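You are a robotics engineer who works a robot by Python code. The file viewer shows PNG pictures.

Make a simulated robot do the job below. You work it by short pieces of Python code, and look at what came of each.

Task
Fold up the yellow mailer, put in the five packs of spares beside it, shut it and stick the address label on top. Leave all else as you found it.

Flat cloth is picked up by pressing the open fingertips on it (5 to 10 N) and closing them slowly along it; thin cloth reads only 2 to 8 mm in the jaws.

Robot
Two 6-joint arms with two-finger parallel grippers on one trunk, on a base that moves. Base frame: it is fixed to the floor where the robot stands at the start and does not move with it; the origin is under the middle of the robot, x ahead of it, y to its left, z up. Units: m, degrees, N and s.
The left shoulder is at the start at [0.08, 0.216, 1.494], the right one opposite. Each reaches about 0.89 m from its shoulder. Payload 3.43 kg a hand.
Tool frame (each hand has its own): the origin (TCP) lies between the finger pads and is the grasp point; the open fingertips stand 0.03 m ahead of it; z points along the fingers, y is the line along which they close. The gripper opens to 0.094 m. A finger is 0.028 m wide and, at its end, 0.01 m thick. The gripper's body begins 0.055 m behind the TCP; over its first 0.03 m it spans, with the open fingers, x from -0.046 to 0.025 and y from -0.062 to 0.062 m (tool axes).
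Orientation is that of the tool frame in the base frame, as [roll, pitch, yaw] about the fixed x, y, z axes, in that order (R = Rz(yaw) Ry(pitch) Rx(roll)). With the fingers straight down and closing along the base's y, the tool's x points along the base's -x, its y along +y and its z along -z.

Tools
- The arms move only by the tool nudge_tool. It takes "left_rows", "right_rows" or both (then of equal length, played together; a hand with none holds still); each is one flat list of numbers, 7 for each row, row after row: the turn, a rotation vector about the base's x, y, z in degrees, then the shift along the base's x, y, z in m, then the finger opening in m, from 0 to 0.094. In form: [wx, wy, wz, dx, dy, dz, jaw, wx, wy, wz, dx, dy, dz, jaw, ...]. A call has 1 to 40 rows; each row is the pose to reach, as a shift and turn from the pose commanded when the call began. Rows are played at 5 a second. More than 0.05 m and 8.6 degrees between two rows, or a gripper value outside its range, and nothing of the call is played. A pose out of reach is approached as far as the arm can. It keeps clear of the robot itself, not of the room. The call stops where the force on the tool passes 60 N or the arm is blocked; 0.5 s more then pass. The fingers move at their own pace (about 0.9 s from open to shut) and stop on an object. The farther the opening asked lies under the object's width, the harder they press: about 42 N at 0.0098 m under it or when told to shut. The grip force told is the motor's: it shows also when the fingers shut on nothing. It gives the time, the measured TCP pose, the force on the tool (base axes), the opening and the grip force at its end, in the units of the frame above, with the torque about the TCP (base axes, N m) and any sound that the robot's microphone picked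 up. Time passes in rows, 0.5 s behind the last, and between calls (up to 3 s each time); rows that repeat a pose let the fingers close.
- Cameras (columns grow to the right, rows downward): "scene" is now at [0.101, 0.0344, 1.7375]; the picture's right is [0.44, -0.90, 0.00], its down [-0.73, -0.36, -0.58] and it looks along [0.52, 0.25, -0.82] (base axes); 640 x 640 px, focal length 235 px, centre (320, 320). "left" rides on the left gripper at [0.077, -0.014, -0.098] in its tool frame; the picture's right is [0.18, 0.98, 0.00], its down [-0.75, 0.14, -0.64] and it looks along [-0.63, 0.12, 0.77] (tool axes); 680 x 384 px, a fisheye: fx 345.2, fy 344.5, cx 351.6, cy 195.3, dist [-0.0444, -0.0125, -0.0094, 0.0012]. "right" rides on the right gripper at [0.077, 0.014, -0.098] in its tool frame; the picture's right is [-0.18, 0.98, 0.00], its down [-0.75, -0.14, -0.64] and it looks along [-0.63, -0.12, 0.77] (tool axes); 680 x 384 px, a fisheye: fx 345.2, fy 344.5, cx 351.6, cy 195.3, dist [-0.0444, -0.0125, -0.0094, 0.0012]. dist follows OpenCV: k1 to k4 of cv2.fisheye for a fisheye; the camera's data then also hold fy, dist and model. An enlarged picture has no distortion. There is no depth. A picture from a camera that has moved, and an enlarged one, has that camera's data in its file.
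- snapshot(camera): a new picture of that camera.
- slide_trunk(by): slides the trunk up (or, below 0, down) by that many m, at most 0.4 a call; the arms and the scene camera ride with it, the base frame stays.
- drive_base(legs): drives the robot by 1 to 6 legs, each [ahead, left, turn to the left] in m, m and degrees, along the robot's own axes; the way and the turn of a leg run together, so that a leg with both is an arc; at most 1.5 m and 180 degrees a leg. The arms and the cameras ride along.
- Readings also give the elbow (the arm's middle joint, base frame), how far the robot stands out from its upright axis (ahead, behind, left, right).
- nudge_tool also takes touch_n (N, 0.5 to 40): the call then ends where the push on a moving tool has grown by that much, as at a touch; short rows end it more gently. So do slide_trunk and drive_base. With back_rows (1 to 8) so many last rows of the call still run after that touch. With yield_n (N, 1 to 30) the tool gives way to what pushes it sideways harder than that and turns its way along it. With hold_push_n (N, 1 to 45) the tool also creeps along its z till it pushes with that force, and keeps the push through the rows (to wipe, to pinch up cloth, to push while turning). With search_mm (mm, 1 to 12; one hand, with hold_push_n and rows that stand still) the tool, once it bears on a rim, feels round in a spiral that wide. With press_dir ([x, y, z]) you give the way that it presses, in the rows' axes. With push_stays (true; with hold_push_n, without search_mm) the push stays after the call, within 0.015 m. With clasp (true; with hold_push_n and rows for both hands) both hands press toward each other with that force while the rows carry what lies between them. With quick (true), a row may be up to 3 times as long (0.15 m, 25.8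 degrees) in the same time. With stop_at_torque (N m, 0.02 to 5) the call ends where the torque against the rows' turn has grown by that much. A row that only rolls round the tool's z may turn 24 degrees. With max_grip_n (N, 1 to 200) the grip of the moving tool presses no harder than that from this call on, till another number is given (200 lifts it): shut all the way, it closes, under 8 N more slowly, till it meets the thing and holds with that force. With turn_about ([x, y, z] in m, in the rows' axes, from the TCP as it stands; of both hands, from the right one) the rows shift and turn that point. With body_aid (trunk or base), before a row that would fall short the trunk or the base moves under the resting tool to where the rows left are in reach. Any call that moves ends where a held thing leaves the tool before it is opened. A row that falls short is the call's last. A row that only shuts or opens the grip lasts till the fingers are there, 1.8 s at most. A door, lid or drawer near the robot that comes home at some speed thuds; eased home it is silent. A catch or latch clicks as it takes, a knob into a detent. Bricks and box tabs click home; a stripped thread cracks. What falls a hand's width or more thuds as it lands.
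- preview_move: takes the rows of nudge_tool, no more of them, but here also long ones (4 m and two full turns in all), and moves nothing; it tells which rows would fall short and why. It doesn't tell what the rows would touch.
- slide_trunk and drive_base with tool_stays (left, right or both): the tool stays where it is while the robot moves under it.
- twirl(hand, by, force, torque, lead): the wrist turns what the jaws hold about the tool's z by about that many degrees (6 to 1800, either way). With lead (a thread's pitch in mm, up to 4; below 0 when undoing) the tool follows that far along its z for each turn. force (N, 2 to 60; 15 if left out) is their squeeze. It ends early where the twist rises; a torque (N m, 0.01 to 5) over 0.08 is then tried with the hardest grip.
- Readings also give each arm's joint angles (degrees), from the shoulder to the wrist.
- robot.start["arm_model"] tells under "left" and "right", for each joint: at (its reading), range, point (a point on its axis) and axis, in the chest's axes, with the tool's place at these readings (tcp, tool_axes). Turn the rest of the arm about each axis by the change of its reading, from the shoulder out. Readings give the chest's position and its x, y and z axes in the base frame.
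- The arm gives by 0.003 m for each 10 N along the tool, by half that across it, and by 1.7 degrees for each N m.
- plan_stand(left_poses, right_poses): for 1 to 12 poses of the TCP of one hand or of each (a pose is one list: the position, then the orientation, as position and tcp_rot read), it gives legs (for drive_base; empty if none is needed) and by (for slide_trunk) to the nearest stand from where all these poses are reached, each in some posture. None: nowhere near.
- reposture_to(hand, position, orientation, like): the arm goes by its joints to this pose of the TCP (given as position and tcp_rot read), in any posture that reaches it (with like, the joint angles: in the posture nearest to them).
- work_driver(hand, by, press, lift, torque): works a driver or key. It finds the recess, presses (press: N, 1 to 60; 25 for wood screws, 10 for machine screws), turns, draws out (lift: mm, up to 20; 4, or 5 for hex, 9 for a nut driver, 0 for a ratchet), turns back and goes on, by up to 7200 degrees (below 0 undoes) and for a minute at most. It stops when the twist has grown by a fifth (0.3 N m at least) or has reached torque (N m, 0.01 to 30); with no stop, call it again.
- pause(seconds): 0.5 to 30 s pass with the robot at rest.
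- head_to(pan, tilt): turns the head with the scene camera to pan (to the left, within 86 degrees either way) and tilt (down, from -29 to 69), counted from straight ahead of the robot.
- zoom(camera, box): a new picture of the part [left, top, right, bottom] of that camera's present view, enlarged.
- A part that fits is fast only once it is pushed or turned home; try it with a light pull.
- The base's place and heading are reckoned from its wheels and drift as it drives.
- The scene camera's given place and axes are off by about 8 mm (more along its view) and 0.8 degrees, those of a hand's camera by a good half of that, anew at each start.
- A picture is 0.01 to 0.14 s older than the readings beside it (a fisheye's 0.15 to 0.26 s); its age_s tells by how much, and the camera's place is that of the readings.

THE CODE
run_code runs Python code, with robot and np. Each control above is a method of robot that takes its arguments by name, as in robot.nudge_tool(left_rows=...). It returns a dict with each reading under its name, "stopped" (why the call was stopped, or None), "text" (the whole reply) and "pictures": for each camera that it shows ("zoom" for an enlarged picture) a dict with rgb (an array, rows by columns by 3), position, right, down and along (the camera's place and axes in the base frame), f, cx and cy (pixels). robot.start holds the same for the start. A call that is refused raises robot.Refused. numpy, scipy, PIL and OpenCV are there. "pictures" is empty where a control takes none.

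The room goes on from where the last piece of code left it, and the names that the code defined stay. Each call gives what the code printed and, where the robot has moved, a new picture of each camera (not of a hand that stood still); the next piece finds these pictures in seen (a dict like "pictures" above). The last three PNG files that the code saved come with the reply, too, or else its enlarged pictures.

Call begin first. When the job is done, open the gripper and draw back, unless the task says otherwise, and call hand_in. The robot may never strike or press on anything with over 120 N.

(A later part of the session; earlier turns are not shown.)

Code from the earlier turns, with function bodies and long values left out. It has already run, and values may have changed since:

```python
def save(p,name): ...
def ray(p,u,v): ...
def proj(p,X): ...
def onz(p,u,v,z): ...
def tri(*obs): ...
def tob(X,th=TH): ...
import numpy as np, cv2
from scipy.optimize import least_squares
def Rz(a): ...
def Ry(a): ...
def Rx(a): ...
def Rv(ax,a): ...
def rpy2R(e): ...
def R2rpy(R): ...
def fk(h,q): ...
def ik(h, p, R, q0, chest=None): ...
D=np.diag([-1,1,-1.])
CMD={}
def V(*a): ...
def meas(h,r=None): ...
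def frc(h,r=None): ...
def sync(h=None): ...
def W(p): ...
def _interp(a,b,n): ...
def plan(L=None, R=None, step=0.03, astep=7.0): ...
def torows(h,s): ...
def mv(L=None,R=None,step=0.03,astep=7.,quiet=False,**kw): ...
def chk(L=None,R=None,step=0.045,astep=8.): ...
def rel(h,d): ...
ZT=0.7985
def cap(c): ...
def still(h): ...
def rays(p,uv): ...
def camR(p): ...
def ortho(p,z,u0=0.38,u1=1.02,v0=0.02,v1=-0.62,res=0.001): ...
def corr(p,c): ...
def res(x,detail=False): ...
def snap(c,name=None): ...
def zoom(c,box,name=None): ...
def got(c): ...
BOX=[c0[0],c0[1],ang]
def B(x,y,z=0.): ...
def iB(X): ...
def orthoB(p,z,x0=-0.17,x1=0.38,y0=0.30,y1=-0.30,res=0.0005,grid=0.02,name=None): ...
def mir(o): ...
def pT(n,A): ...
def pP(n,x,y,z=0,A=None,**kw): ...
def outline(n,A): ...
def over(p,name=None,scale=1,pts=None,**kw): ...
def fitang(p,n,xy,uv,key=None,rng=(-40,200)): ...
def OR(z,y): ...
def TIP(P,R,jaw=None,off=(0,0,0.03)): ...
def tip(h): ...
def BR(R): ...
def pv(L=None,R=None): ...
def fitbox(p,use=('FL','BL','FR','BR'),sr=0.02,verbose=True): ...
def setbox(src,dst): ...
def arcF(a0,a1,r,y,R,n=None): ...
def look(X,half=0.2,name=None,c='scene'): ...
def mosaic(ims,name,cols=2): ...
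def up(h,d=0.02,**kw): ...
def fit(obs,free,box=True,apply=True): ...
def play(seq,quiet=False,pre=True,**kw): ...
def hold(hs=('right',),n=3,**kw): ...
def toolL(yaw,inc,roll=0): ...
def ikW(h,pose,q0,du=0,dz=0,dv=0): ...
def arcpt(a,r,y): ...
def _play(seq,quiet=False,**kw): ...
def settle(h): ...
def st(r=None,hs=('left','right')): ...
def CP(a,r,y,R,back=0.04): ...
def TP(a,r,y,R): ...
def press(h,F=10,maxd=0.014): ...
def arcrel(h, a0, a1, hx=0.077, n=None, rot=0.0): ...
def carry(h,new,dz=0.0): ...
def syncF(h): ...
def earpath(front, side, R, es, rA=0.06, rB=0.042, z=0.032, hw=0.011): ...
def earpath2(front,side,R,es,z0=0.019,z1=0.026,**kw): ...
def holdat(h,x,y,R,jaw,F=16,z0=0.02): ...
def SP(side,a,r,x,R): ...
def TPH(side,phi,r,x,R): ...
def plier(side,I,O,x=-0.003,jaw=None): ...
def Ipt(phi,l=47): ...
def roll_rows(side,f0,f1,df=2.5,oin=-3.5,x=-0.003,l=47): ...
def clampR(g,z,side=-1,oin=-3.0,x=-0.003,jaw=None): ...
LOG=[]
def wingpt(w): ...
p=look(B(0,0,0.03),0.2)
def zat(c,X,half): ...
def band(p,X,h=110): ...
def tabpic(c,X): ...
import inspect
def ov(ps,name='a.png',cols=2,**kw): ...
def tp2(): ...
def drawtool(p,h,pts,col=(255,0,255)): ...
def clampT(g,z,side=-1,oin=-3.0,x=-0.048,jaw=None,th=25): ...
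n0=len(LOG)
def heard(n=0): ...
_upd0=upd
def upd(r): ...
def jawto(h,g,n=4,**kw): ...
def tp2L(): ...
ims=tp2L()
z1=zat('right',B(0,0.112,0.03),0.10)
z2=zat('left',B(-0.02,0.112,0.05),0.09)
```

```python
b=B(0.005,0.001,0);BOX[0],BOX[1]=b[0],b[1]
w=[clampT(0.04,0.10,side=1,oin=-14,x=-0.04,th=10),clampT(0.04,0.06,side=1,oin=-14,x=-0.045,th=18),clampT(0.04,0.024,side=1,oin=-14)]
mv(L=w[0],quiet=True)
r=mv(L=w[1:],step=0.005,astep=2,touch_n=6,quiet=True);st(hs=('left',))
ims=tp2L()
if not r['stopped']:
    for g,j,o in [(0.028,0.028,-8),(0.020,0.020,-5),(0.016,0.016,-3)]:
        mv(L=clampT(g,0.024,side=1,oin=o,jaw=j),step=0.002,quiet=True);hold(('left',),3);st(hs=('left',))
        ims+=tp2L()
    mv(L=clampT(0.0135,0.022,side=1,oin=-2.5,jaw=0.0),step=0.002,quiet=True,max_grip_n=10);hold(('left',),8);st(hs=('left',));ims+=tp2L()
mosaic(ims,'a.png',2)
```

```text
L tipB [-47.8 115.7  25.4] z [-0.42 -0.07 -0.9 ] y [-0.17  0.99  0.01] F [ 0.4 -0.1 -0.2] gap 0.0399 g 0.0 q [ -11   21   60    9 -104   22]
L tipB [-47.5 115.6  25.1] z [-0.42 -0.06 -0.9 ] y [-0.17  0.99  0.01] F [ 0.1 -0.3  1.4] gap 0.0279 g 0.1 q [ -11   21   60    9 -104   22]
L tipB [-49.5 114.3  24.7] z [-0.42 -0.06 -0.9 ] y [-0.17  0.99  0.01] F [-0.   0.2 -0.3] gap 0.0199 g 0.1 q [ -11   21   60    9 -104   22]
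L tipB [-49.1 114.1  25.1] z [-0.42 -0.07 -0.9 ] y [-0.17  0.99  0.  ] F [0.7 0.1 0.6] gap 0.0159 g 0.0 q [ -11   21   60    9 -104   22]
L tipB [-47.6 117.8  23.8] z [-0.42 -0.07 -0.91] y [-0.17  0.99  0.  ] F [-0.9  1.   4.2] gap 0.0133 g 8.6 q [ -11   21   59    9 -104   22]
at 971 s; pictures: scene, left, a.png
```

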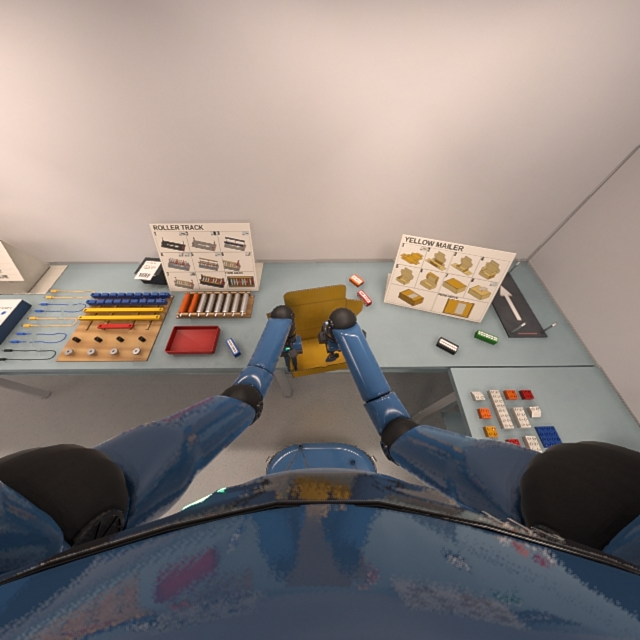

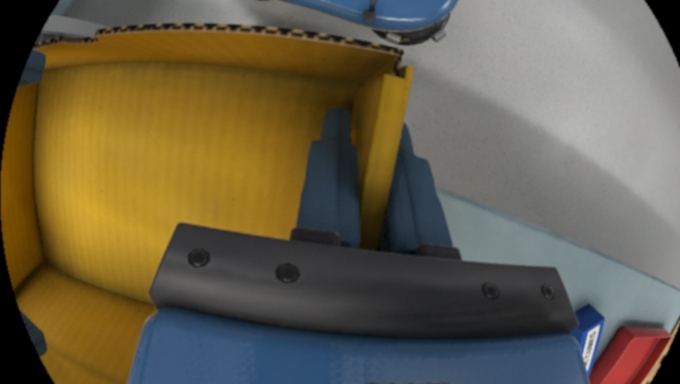

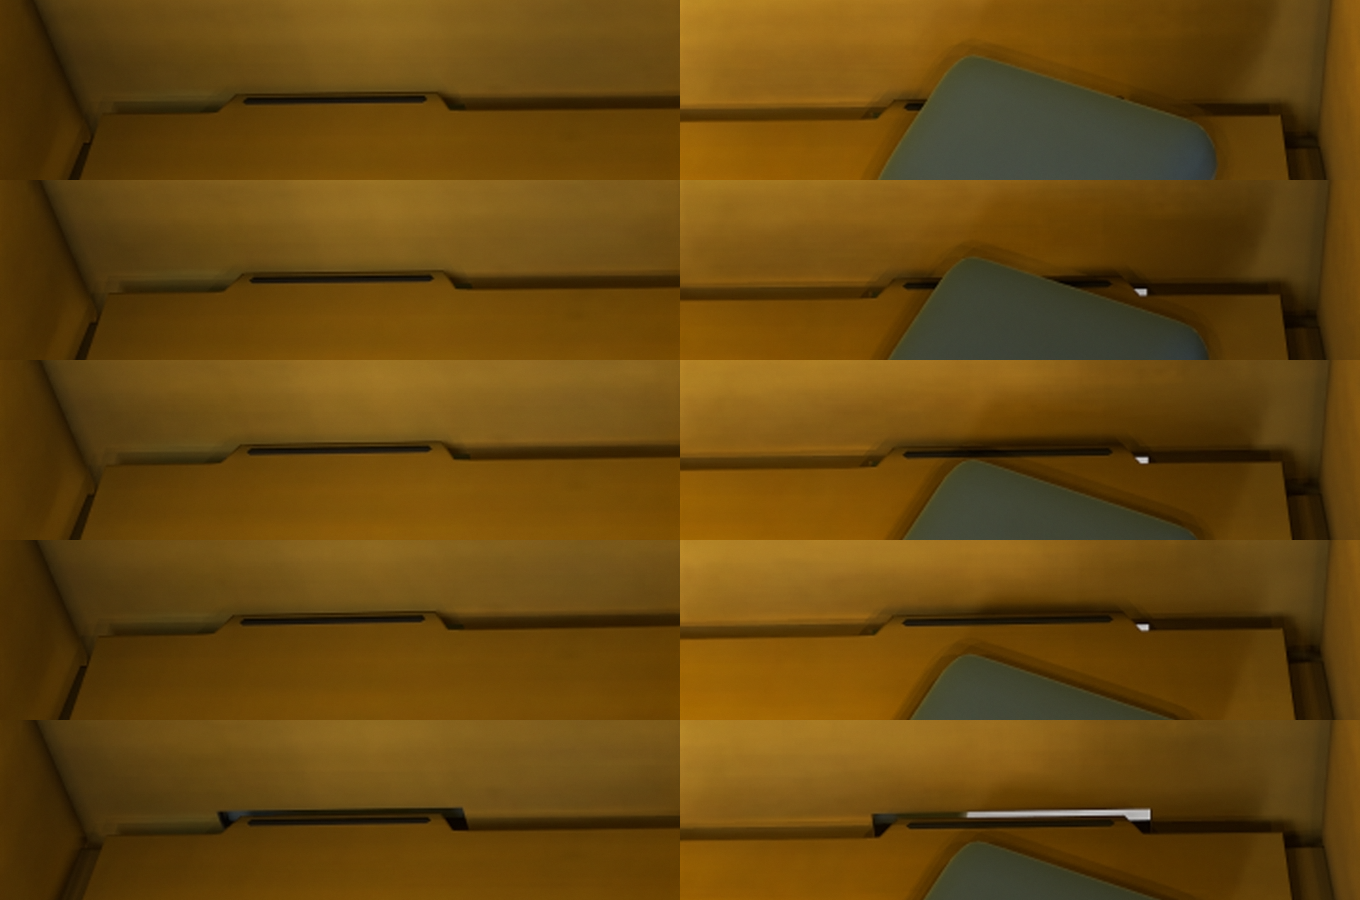

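```python
ims=[];n0=len(LOG)
for i in range(14):
    mv(L=(rel('left',[0,0,-0.002]),None),quiet=True,pre=False,step=0.001);hold(('left',),3);st(hs=('left',))
    if i%2: ims+=tp2L()
    if frc('left')[2]>30: break
ims+=tp2L()
mosaic(ims,'a.png',2)
print(heard(n0))
```

```text
L tipB [-47.6 117.8  23.8] z [-0.42 -0.07 -0.91] y [-0.17  0.99  0.  ] F [-1.1  0.3  6.3] gap 0.0133 g 8.9 q [ -11   21   59    9 -104   22]
L tipB [-47.5 116.2  22.2] z [-0.42 -0.07 -0.91] y [-0.17  0.99 -0.  ] F [-2.8  1.1 10.4] gap 0.0138 g 9.6 q [ -11   21   59    9 -103   22]
** heard: click, click
L tipB [-47.9 115.1  22.1] z [-0.42 -0.07 -0.91] y [-0.17  0.99  0.  ] F [-4.5  0.5 12. ] gap 0.0137 g 9.4 q [ -11   21   59    9 -103   22]
** heard: click, click
L tipB [-48.5 115.2  20.9] z [-0.41 -0.07 -0.91] y [-0.17  0.99 -0.  ] F [-0.5  0.3 12. ] gap 0.0137 g 9.9 q [ -11   21   58    9 -103   21]
L tipB [-47.6 116.5  17.8] z [-0.41 -0.07 -0.91] y [-0.17  0.99 -0.  ] F [-0.8  1.1 12. ] gap 0.0138 g 9.7 q [ -11   21   58    9 -102   21]
L tipB [-46.2 115.7  15.5] z [-0.41 -0.07 -0.91] y [-0.17  0.99 -0.  ] F [-3.   1.2 16.4] gap 0.0138 g 9.2 q [ -11   21   58    9 -102   21]
L tipB [-46.9 115.4  16.6] z [-0.4  -0.07 -0.91] y [-0.17  0.99 -0.  ] F [-2.5  0.4 17.4] gap 0.0135 g 9.4 q [ -11   21   58    9 -102   21]
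L tipB [-45.4 116.3  14.5] z [-0.4  -0.07 -0.91] y [-0.17  0.99  0.  ] F [-1.4  2.1 19.4] gap 0.0136 g 9.8 q [ -11   21   58    9 -101   21]
L tipB [-46.1 115.1  15.2] z [-0.39 -0.07 -0.92] y [-0.17  0.99 -0.  ] F [-2.1  2.1 22.5] gap 0.0137 g 9.8 q [ -11   21   58    8 -101   21]
L tipB [-44.3 115.5  14.1] z [-0.38 -0.06 -0.92] y [-0.17  0.99  0.  ] F [-4.   2.6 25.1] gap 0.0139 g 9.8 q [ -11   21   58    8 -100   21]
L tipB [-42.9 116.5  12. ] z [-0.37 -0.06 -0.93] y [-0.17  0.99  0.  ] F [-5.1  1.8 31.4] gap 0.0136 g 9.7 q [ -11   21   58    8 -100   21]
[(239, 'heard: click, click'), (241, 'heard: click, click')]
at 985 s; pictures: scene, left, a.png
```

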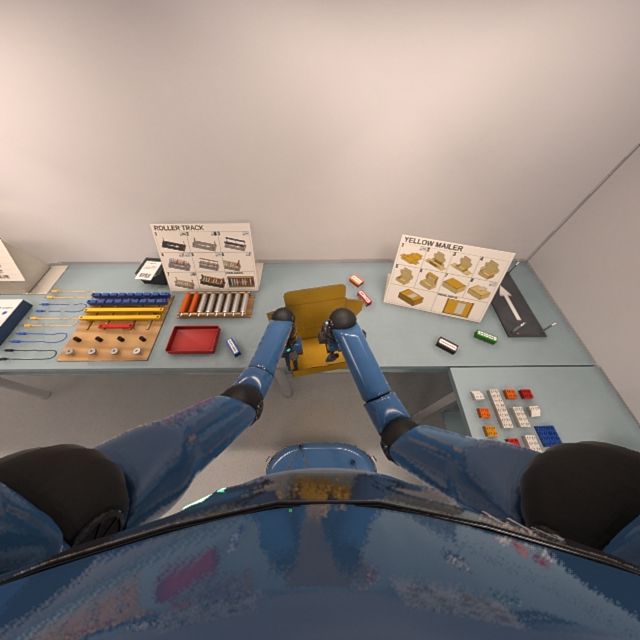

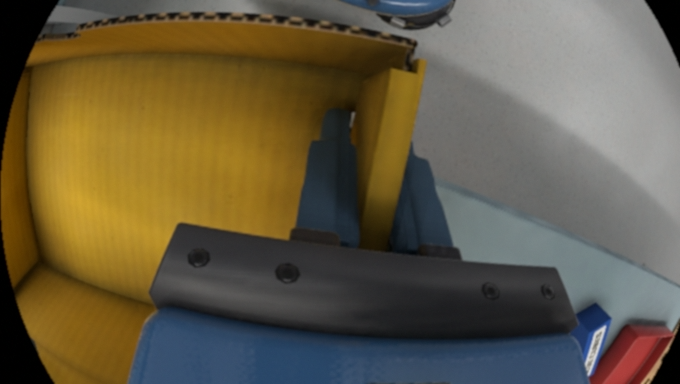

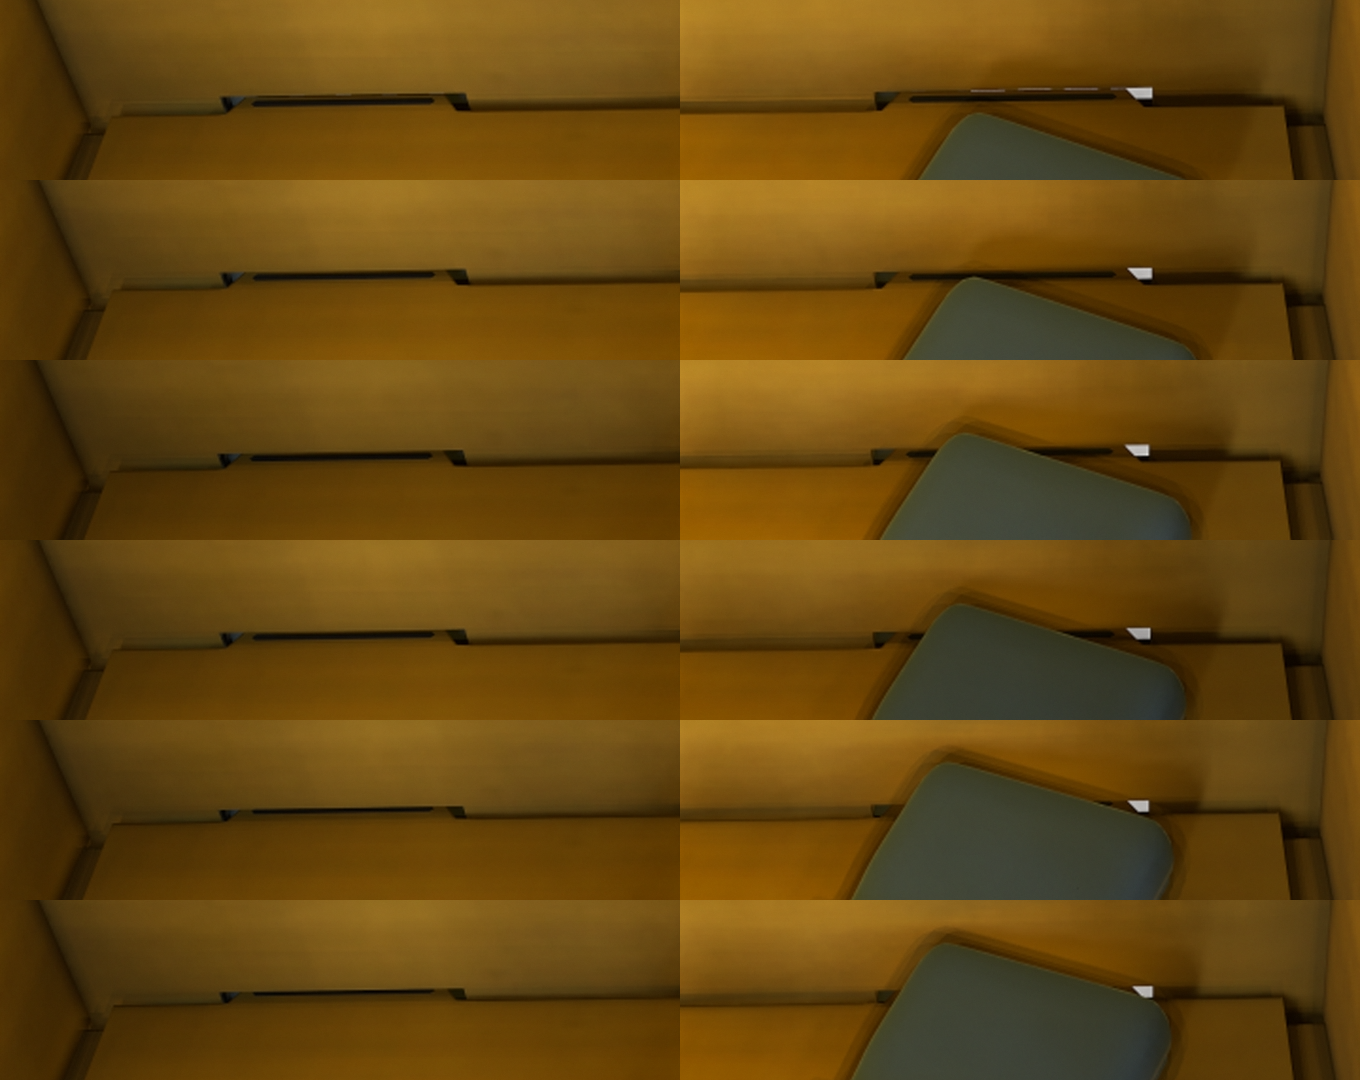

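```python
ims=[]
upd(robot.pause(seconds=30));ims+=tp2L()
jawto('left',0.018);st(hs=('left',))
mv(L=(rel('left',[0,0,0.022]),None),step=0.003,quiet=True);st(hs=('left',));ims+=tp2L()
jawto('left',0.035)
mv(L=[clampT(0.035,0.06,side=1,oin=-12,x=-0.045,th=18),clampT(0.035,0.115,side=1,oin=-12,x=-0.04,th=3)],step=0.01,quiet=True);st(hs=('left',));ims+=tp2L()
upd(robot.pause(seconds=5));ims+=tp2L()
mosaic(ims,'a.png',2)
```

```text
L tipB [-43.1 115.3  10.6] z [-0.36 -0.06 -0.93] y [-0.17  0.99 -0.  ] F [-3.3  0.6 26. ] gap 0.0178 g 0.1 q [-12  20  58   8 -99  22]
L tipB [-47.4 116.   22. ] z [-0.42 -0.07 -0.91] y [-0.17  0.99  0.01] F [-0.3 -0.5 -0.1] gap 0.0178 g 0.0 q [ -11   21   59    9 -104   22]
L tipB [-40.7 115.6 118.1] z [-0.05 -0.01 -1.  ] y [-0.17  0.99  0.  ] F [-0.  -1.2 -0.5] gap 0.0348 g 0.0 q [ -16    7   99    1 -109   26]
at 1027 s; pictures: scene, left, a.png
```

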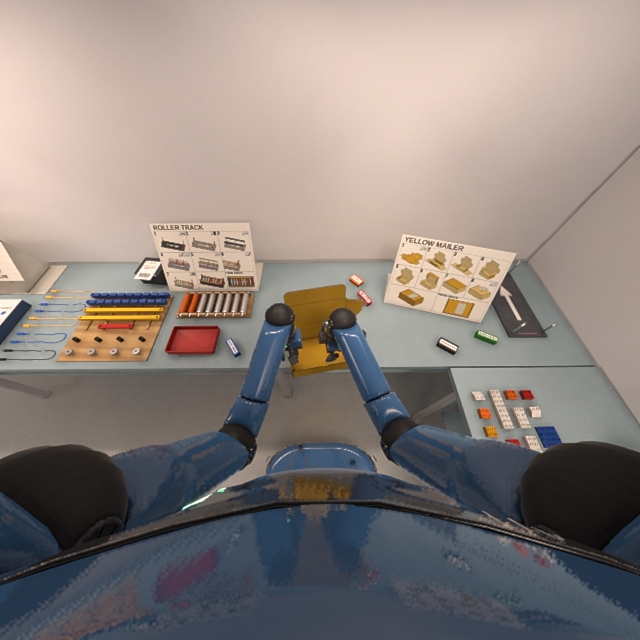

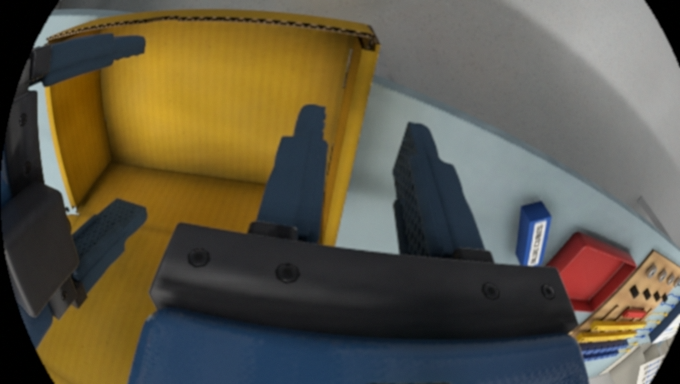

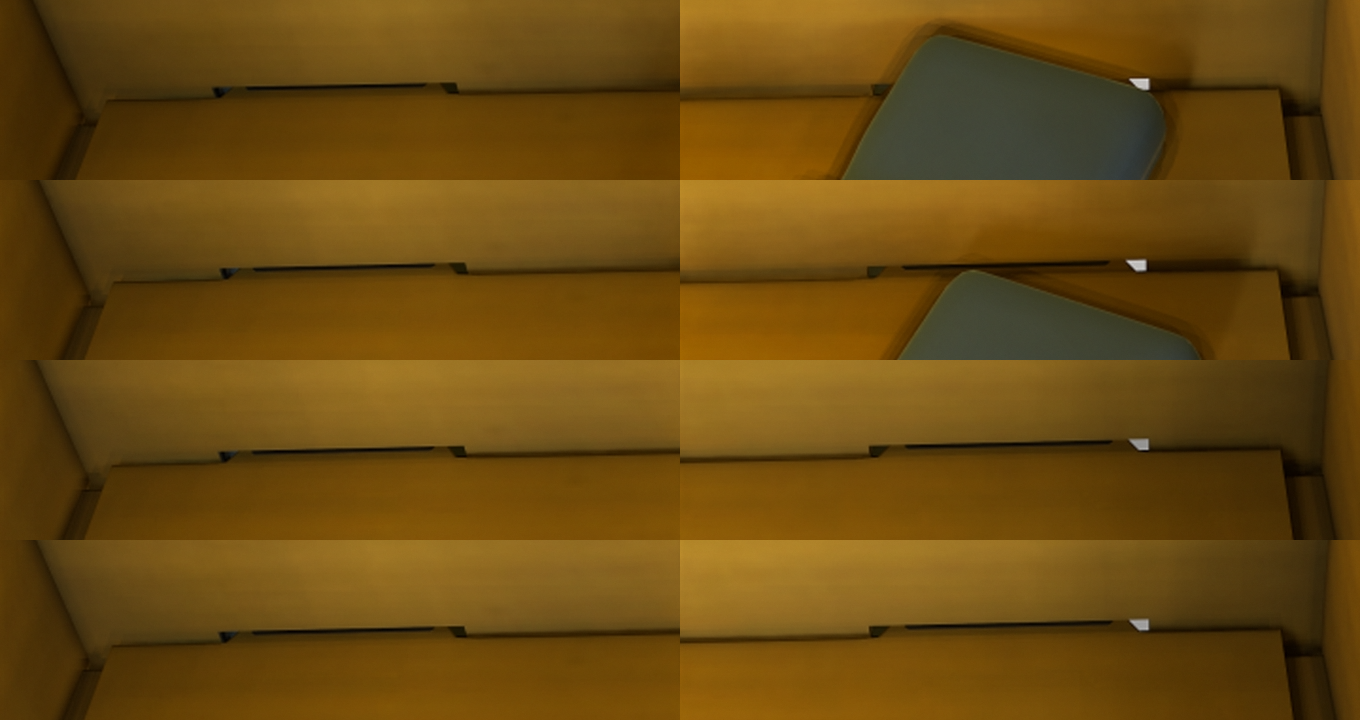

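```python
mv(L=TIP(V(0.50,-0.02,ZT+0.14),Ry(-10)@D,0.094),quiet=True)
mv(R=[TIP(B(-0.04,-0.01,0.11),BR(Ry(-10)@Rz(45)@D),0.094),TIP(B(-0.105,0,0.10),BR(Ry(-14)@D),0.094)],quiet=True)
r=mv(R=TIP(B(-0.102,0,0.014),BR(Ry(-14)@D),0.094),step=0.008,touch_n=5,quiet=True);st();print(r['stopped'])
z4=look(B(0,0,0.05),0.22);ov([z4],'a.png',1)
```

```text
L tipB [ -0.5 285.9 142.9] z [ 0.18  0.   -0.98] y [-0.  1.  0.] F [ 0.3  0.7 -0.2] gap 0.0935 g 0.0 q [  11    0  112    2 -102  -10]
R tipB [-100.3    0.6   12.9] z [ 0.24  0.03 -0.97] y [-0.16  0.99 -0.01] F [0.3 0.7 0.3] gap 0.0936 g 0.1 q [-35  -3  91  -6 -76  26]
None
at 1036 s; pictures: scene, right, left, a.png
```

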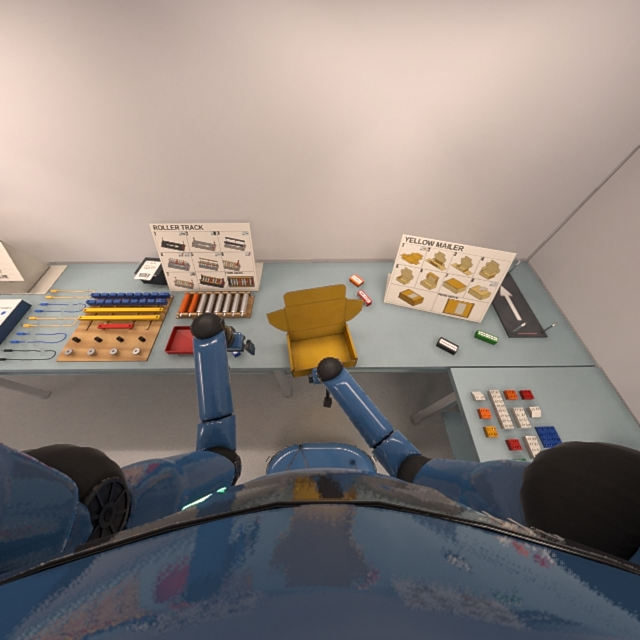

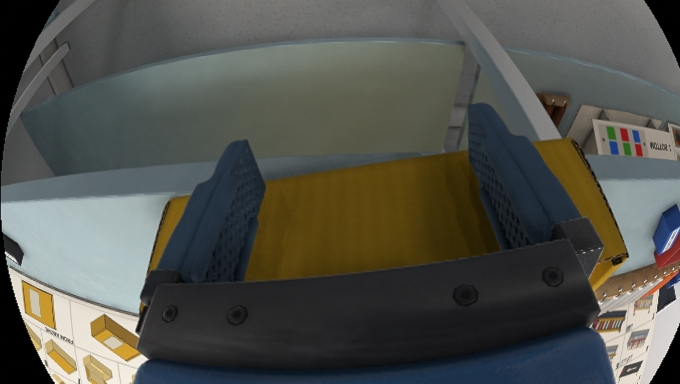

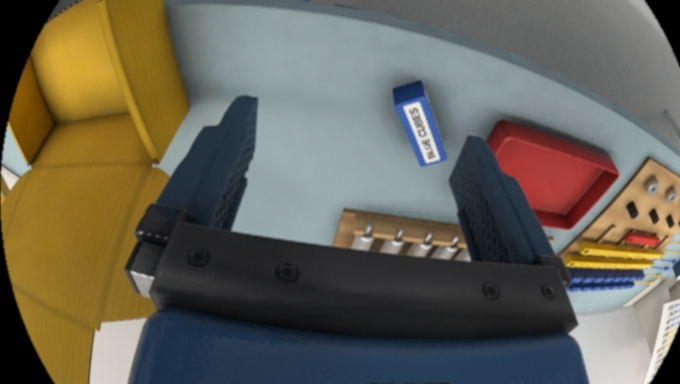

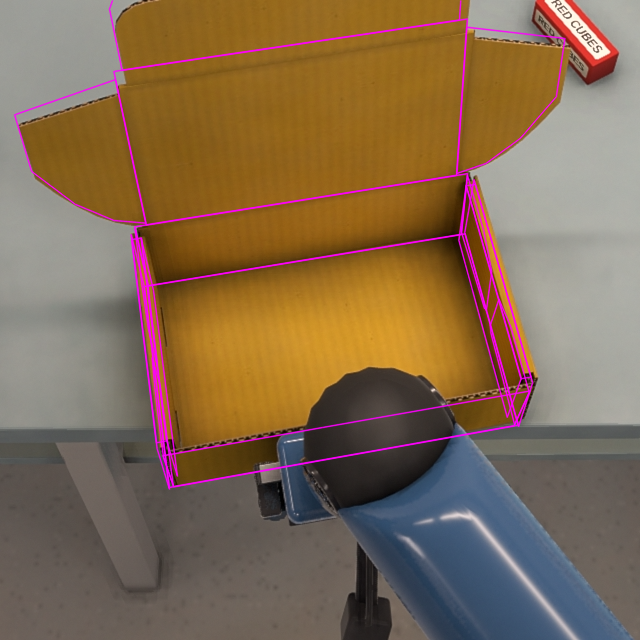

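```python
t0=tip('right')
w=[TIP(B(-0.088,0,0.014),BR(Ry(-14)@D),0.094),TIP(V(0.50,t0[1]+0.008,ZT+0.014),Rz(3)@Ry(-14)@D),TIP(V(0.535,t0[1]+0.008,ZT+0.014),Ry(-14)@D)]
r=mv(R=w,step=0.004,astep=1,touch_n=8,quiet=True);st(hs=('right',));print(r['stopped'])
mv(R=[TIP(V(0.51,t0[1]+0.008,ZT+0.02),Ry(-14)@D),TIP(V(0.50,-0.40,ZT+0.10),Ry(-10)@D),TIP(V(0.52,-0.62,ZT+0.14),Ry(-10)@D)],quiet=True)
BOX[:]=[0.625,-0.305,0]
z4=look(B(0,0,0.08),0.24);ov([z4],'a.png',1)
```

```text
R tipB [-14.5  -4.9  13.8] z [ 0.24 -0.   -0.97] y [ 0.  1. -0.] F [-0.1 -0.  -0.1] gap 0.0936 g 0.0 q [-30  11  75  -8 -74  31]
None
at 1044 s; pictures: scene, right, a.png
```

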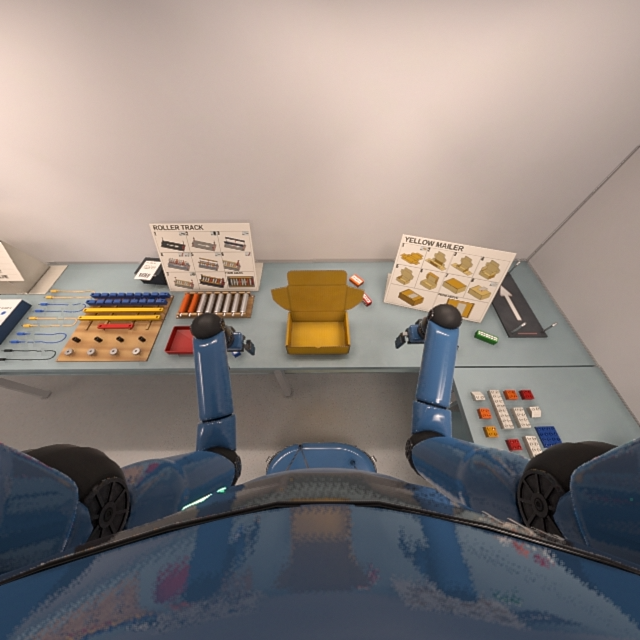

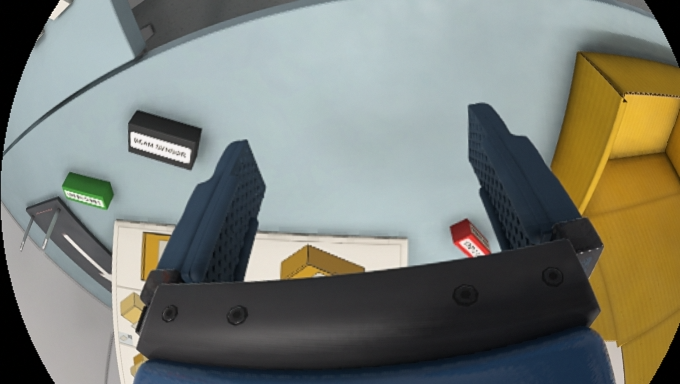

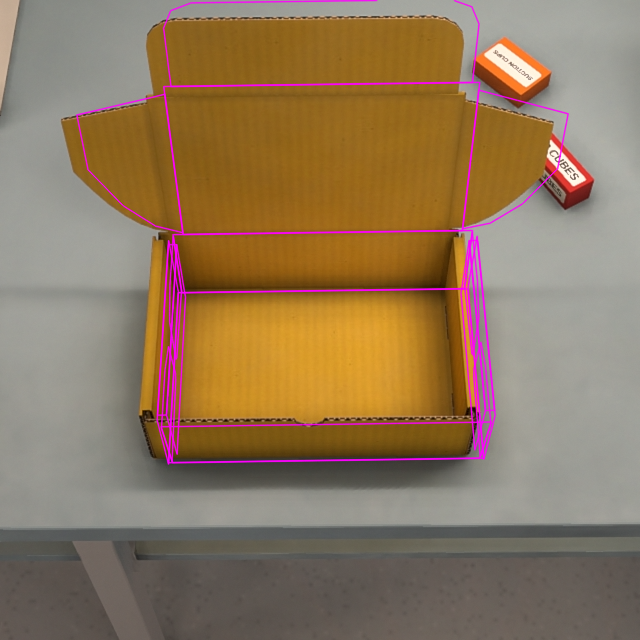

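```python
obs=[(z4,'F',(-152,118),(146,419)),(z4,'F',(-152,-118),(474,417)),(z4,'F',(-77,118),(156,458)),(z4,'F',(-77,-118),(470,455)),
(z4,'lid',(302,110),(147,96)),(z4,'lid',(302,-110),(465,92)),(z4,'wL',(272,176),(62,119)),(z4,'wR',(272,-176),(553,122)),(z4,'tuck',(372,85),(183,18)),(z4,'tuck',(372,-85),(428,16)),(z4,'Bk',(152,110),(167,234)),(z4,'Bk',(152,-110),(455,232))]
fit(obs,['F','Bk','lid','wL','wR','tuck'])
mv(L=TIP(V(0.47,0.06,ZT+0.16),Ry(-10)@D,0.094),quiet=True)
pk={}
pk['blue']=zat('left',V(0.57,0.04,ZT+0.015),0.07)
pk['black']=zat('right',V(0.58,-0.72,ZT+0.015),0.07)
pk['green']=zat('right',V(0.60,-0.87,ZT+0.015),0.07)
pk['ro']=look(V(0.88,-0.5,ZT+0.015),0.11)
mosaic([p['rgb'] for p in pk.values()],'a.png',2)
s=snap('scene');save(zoom('scene',[120,200,540,400]),'b.png')
```

```text
BOX [ 0.6278 -0.2946 -0.2429] {'F': 87.1, 'Bk': 87.7, 'lid': -2.9, 'wL': -7.4, 'wR': -0.7, 'tuck': 1.2} res [0.7 1.6 2.2 5.  0.9 1.2 0.2 2.2 9.2 9.3 2.9 5.7]
at 1045 s; pictures: scene, left, a.png, b.png
```

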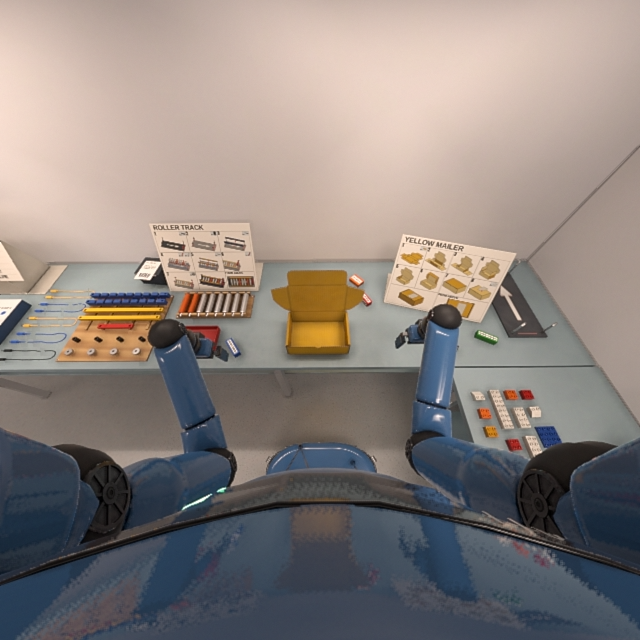

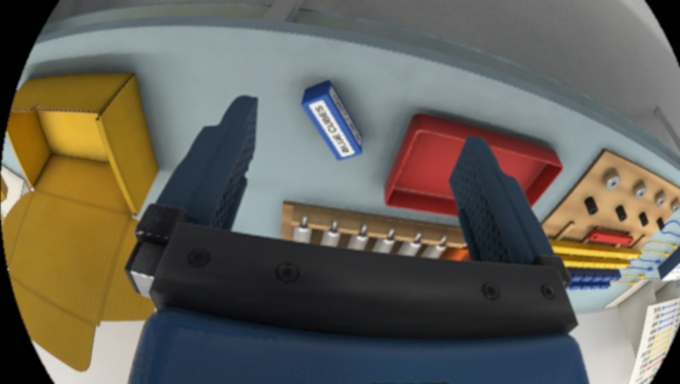

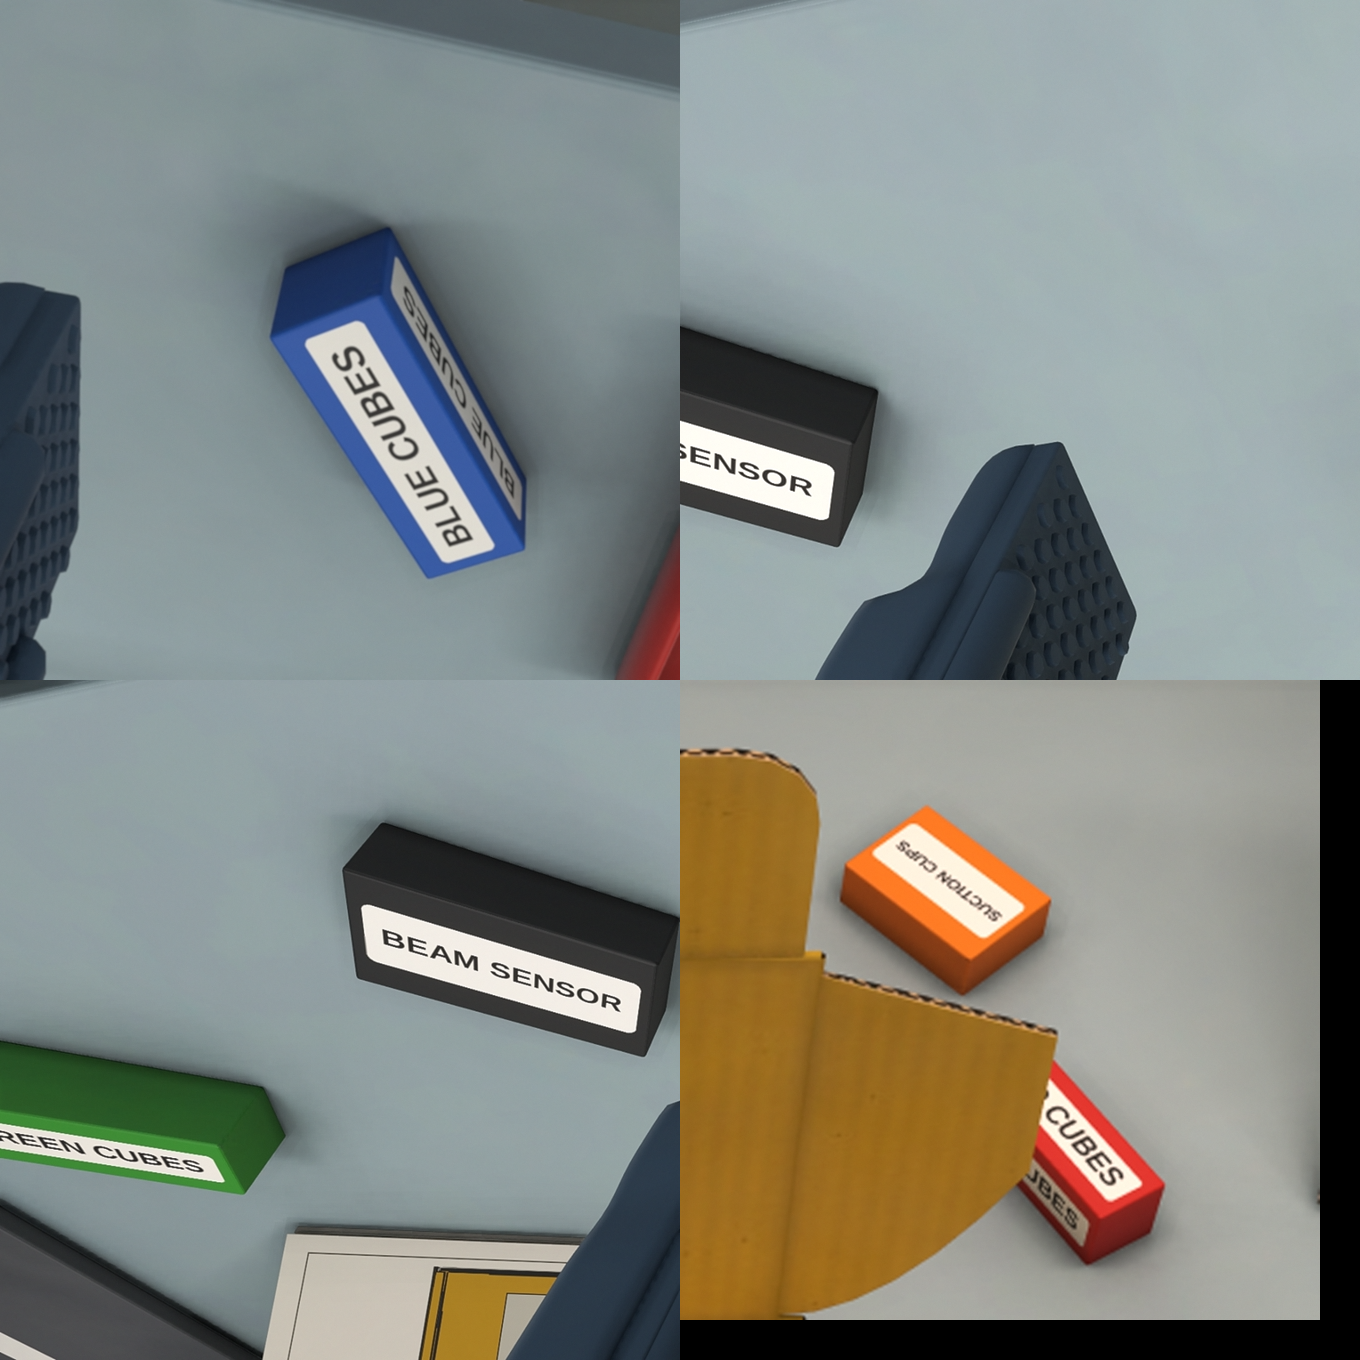

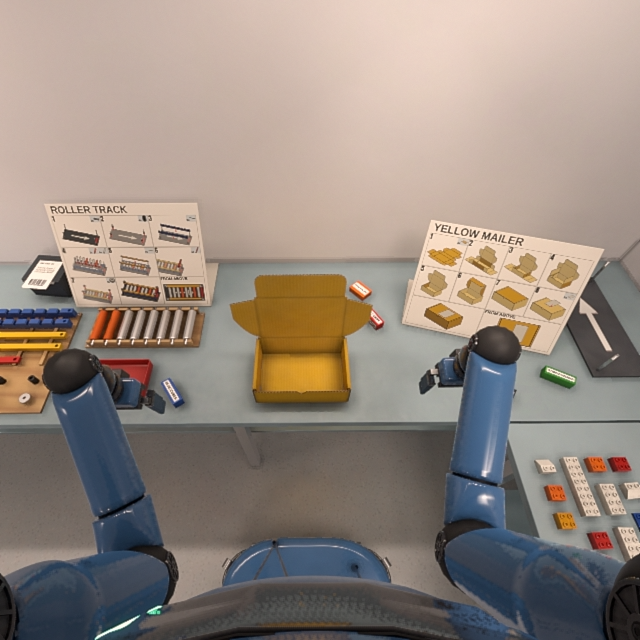

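```python
PK={}
def cub(x,s): return V(x[0],x[1],ZT)+Rz(x[2])@V(s[0]*x[3]/2,s[1]*x[4]/2,s[2]*x[5])
def fitcub(name,obs,prior=None):
    # obs: (pic,(u,v),top?) ; corner signs are found from a first guess
    h0=0.026
    P=[onz(p,uv,ZT+(h0 if t else 0)) for p,uv,t in obs];P=np.array([np.ravel(q)[:3] for q in P])
    if prior is None:
        T=P[[i for i,o in enumerate(obs) if o[2]]][:4,:2];(cx,cy),(a,b),an=cv2.minAreaRect((T*1000).astype(np.float32))
        if a<b: a,b,an=b,a,an+90
        x0=np.array([cx/1000,cy/1000,(an+90)%180-90,a/1000,b/1000,h0])
    else: x0=np.array(prior,float)
    S_=[]
    for q,o in zip(P,obs):
        d=Rz(-x0[2])@(q-V(x0[0],x0[1],ZT));S_.append((np.sign(d[0]),np.sign(d[1]),1 if o[2] else 0))
    def f(x): return np.r_[np.concatenate([proj(o[0],cub(x,s))[0]-o[1] for o,s in zip(obs,S_)]),(x[3:]-x0[3:])*200]
    s=least_squares(f,x0,x_scale=[.001,.001,1,.001,.001,.001]);PK[name]=s.x
    print(name,s.x.round(4),'res',np.abs(s.fun[:-3]).max().round(1))
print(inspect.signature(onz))
p=pk['blue'];fitcub('blue',[(p,(271,337),1),(p,(381,295),1),(p,(525,549),1),(p,(429,578),1),(p,(287,268),0),(p,(390,227),0),(p,(526,480),0)])
p=pk['green'];fitcub('black',[(p,(343,189),1),(p,(655,282),1),(p,(645,376),1),(p,(357,297),1),(p,(383,143),0),(p,(680,236),0),(pk['black'],(198,390),0)])
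p=pk['ro'];fitcub('orange',[(p,(247,125),1),(p,(371,221),1),(p,(288,280),1),(p,(164,186),1),(p,(284,315),0),(p,(160,222),0),(p,(365,256),0)])
for uv in [(485,505),(417,541),(374,380)]: print(onz(p,uv,ZT+0.027))
for uv in [(217,466),(243,514),(0,425),(0,470)]: print(onz(pk['green'],uv,ZT+0.027))
```

```text
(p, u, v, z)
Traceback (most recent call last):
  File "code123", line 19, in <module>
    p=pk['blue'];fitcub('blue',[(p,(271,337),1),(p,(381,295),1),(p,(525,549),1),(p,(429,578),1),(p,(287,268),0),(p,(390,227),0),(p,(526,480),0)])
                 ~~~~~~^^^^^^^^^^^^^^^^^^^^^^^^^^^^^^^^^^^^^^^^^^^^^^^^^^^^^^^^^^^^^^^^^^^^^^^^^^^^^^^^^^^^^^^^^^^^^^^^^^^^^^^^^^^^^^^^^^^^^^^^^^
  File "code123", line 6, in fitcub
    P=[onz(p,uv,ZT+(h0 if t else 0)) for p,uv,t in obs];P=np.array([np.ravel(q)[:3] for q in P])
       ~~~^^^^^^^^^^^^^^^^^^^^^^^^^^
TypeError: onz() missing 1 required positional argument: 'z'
at 1045 s; pictures: none, as the robot has not moved
```

```python
def oz(p,uv,z): return np.ravel(onz(p,uv[0],uv[1],z))
def fitcub(name,obs,prior=None):
    h0=0.026
    P=np.array([oz(p,uv,ZT+(h0 if t else 0))[:3] for p,uv,t in obs])
    if prior is None:
        T=P[[i for i,o in enumerate(obs) if o[2]]][:4,:2];(cx,cy),(a,b),an=cv2.minAreaRect((T*1000).astype(np.float32))
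        if a<b: a,b,an=b,a,an+90
        x0=np.array([cx/1000,cy/1000,(an+90)%180-90,a/1000,b/1000,h0])
    else: x0=np.array(prior,float)
    S_=[]
    for q,o in zip(P,obs):
        d=Rz(-x0[2])@(q-V(x0[0],x0[1],ZT));S_.append((np.sign(d[0]),np.sign(d[1]),1 if o[2] else 0))
    def f(x): return np.r_[np.concatenate([proj(o[0],cub(x,s))[0]-o[1] for o,s in zip(obs,S_)]),(x[3:]-x0[3:])*200]
    s=least_squares(f,x0,x_scale=[.001,.001,1,.001,.001,.001]);PK[name]=s.x
    print(name,s.x.round(4),'res',np.abs(s.fun[:-3]).max().round(1))
p=pk['blue'];fitcub('blue',[(p,(271,337),1),(p,(381,295),1),(p,(525,549),1),(p,(429,578),1),(p,(287,268),0),(p,(390,227),0),(p,(526,480),0)])
p=pk['green'];fitcub('black',[(p,(343,189),1),(p,(655,282),1),(p,(645,376),1),(p,(357,297),1),(p,(383,143),0),(p,(680,236),0),(pk['black'],(198,390),0)])
p=pk['ro'];fitcub('orange',[(p,(247,125),1),(p,(371,221),1),(p,(288,280),1),(p,(164,186),1),(p,(284,315),0),(p,(160,222),0),(p,(365,256),0)])
for uv in [(485,505),(417,541),(374,380)]: print(oz(p,uv,ZT+0.027))
for uv in [(217,466),(243,514),(0,425),(0,470)]: print(oz(pk['green'],uv,ZT+0.027))
```

```text
blue [ 0.5799  0.0534 34.7239  0.0773  0.0262  0.026 ] res 0.6
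black [ 0.5746 -0.819  53.6074  0.0747  0.0394  0.0212] res 2.0
orange [ 0.9343 -0.4846 41.1505  0.0596  0.0418  0.0184] res 1.5
[ 0.7944 -0.5401  0.8255]
[ 0.7803 -0.5163  0.8255]
[ 0.847  -0.5102  0.8255]
[ 0.6168 -0.9519  0.8255]
[ 0.6399 -0.9652  0.8255]
[ 0.5867 -0.9986  0.8255]
[ 0.6041 -1.0201  0.8255]
at 1045 s; pictures: none, as the robot has not moved
```

```python
def cubover(p,name):
    x=PK[name];im=p['rgb'].copy()
    C_={s:proj(p,cub(x,s))[0] for s in [(a,b,c) for a in(-1,1) for b in(-1,1) for c in(0,1)]}
    for s in C_:
        for t in C_:
            if sum(i!=j for i,j in zip(s,t))==1: cv2.line(im,tuple(int(round(k)) for k in C_[s]),tuple(int(round(k)) for k in C_[t]),(255,0,255),1,cv2.LINE_AA)
    return im
def gpose(name,z,tilt=8,yaw=None,jaw=None,dx=0):
    x=PK[name];yw=x[2] if yaw is None else yaw
    return TIP(V(x[0],x[1],ZT+z)+Rz(yw)@V(dx,0,0),Rz(yw)@Ry(-tilt)@D,x[4]+0.026 if jaw is None else jaw)
mv(L=gpose('blue',0.06),quiet=True);hold(('left',),2);st(hs=('left',))
z=zat('left',V(*PK['blue'][:2],ZT+0.015),0.06);mosaic([cubover(z,'blue')],'a.png',1)
```

```text
L tipB [-48.7 344.9  60.9] z [ 0.11  0.08 -0.99] y [-0.57  0.82  0.01] F [ 0.4 -1.3 -1.5] gap 0.0575 g 0.1 q [ 15  15  78  -3 -86  20]
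at 1048 s; pictures: scene, left, a.png
```

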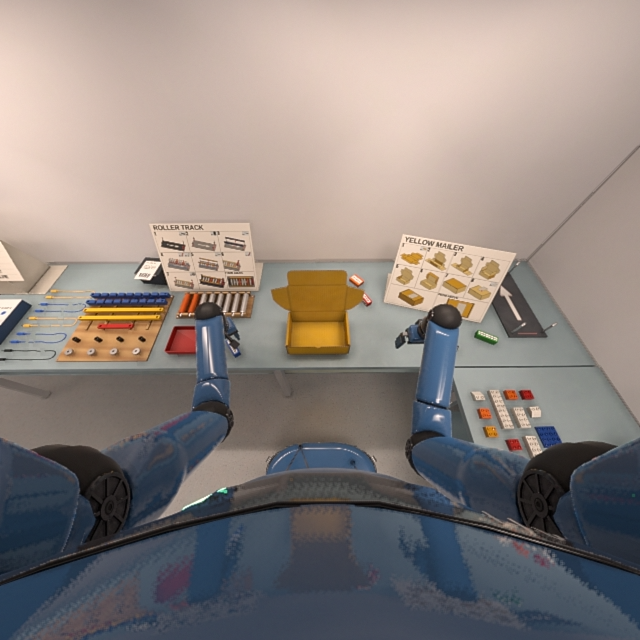

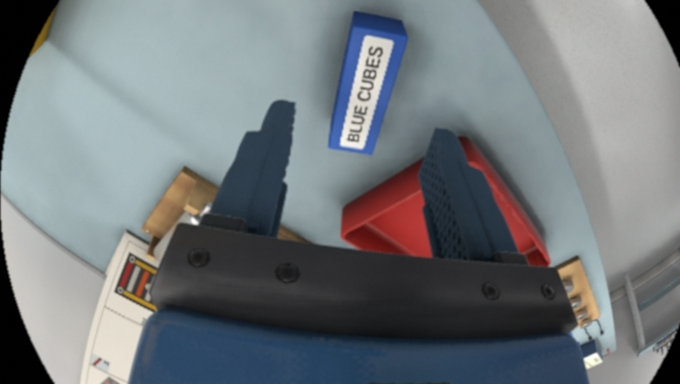

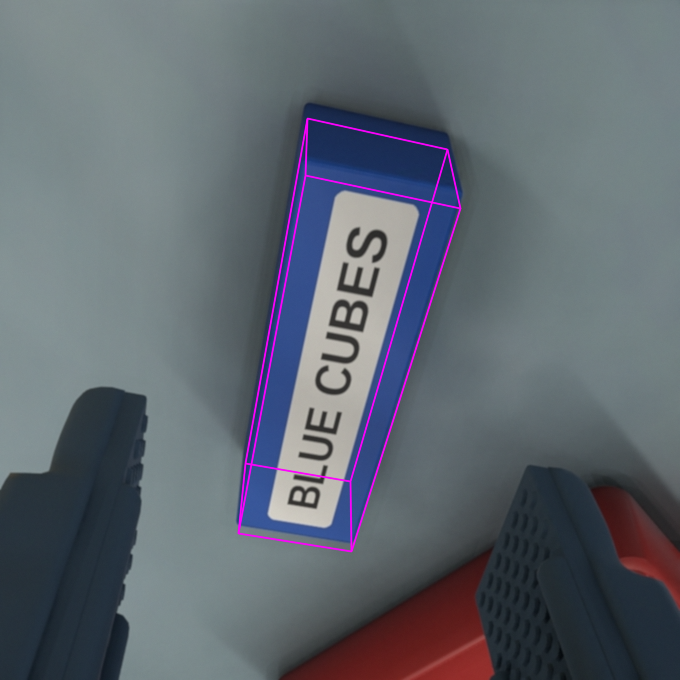

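```python
GR={}
def pick(h,name,tilt=8,yaw=None,z=0.009,dx=0,F=18,lift=0.125):
    K=h[0].upper()
    r=mv(**{K:gpose(name,z,tilt,yaw,dx=dx)},step=0.008,touch_n=8,quiet=True)
    if r['stopped']: print('stopped',r['stopped']);st(hs=(h,));return False
    hold((h,),2);jawto(h,0.0,n=6,max_grip_n=F);st(hs=(h,))
    GR[name]=dict(z=tip(h)[2]-ZT,tilt=tilt)
    mv(**{K:(rel(h,[0,0,0.015]),None)},step=0.005,quiet=True)
    if lift: mv(**{K:(rel(h,[0,0,lift-0.015-z]),None)},step=0.02,quiet=True)
    st(hs=(h,));return True
def ppose(name,x,y,z,yaw=0,jaw=None): return TIP(B(x,y,z),BR(Rz(yaw)@Ry(-GR[name]['tilt'])@D),jaw)
if pick('left','blue',dx=-0.003):
    mv(L=ppose('blue',0.02,0.072,0.125),step=0.025,quiet=True);hold(('left',),2);st(hs=('left',))
```

```text
L tipB [-53.2 344.5  10.6] z [ 0.11  0.09 -0.99] y [-0.57  0.82  0.01] F [ 0.3 -0.4  0. ] gap 0.0263 g 15.4 q [ 15  16  68  -3 -77  20]
L tipB [-53.  346.4 126.6] z [ 0.11  0.08 -0.99] y [-0.57  0.82  0.01] F [-0.2 -0.1 -1.4] gap 0.0263 g 15.0 q [ 16  15  90  -3 -98  19]
L tipB [-31.9 269.7 126.6] z [ 0.12  0.07 -0.99] y [-0.43  0.9   0.01] F [-0.  -0.8 -0.1] gap 0.0 g 17.9 q [  6  16  89  -3 -98  19]
at 1059 s; pictures: scene, left
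```

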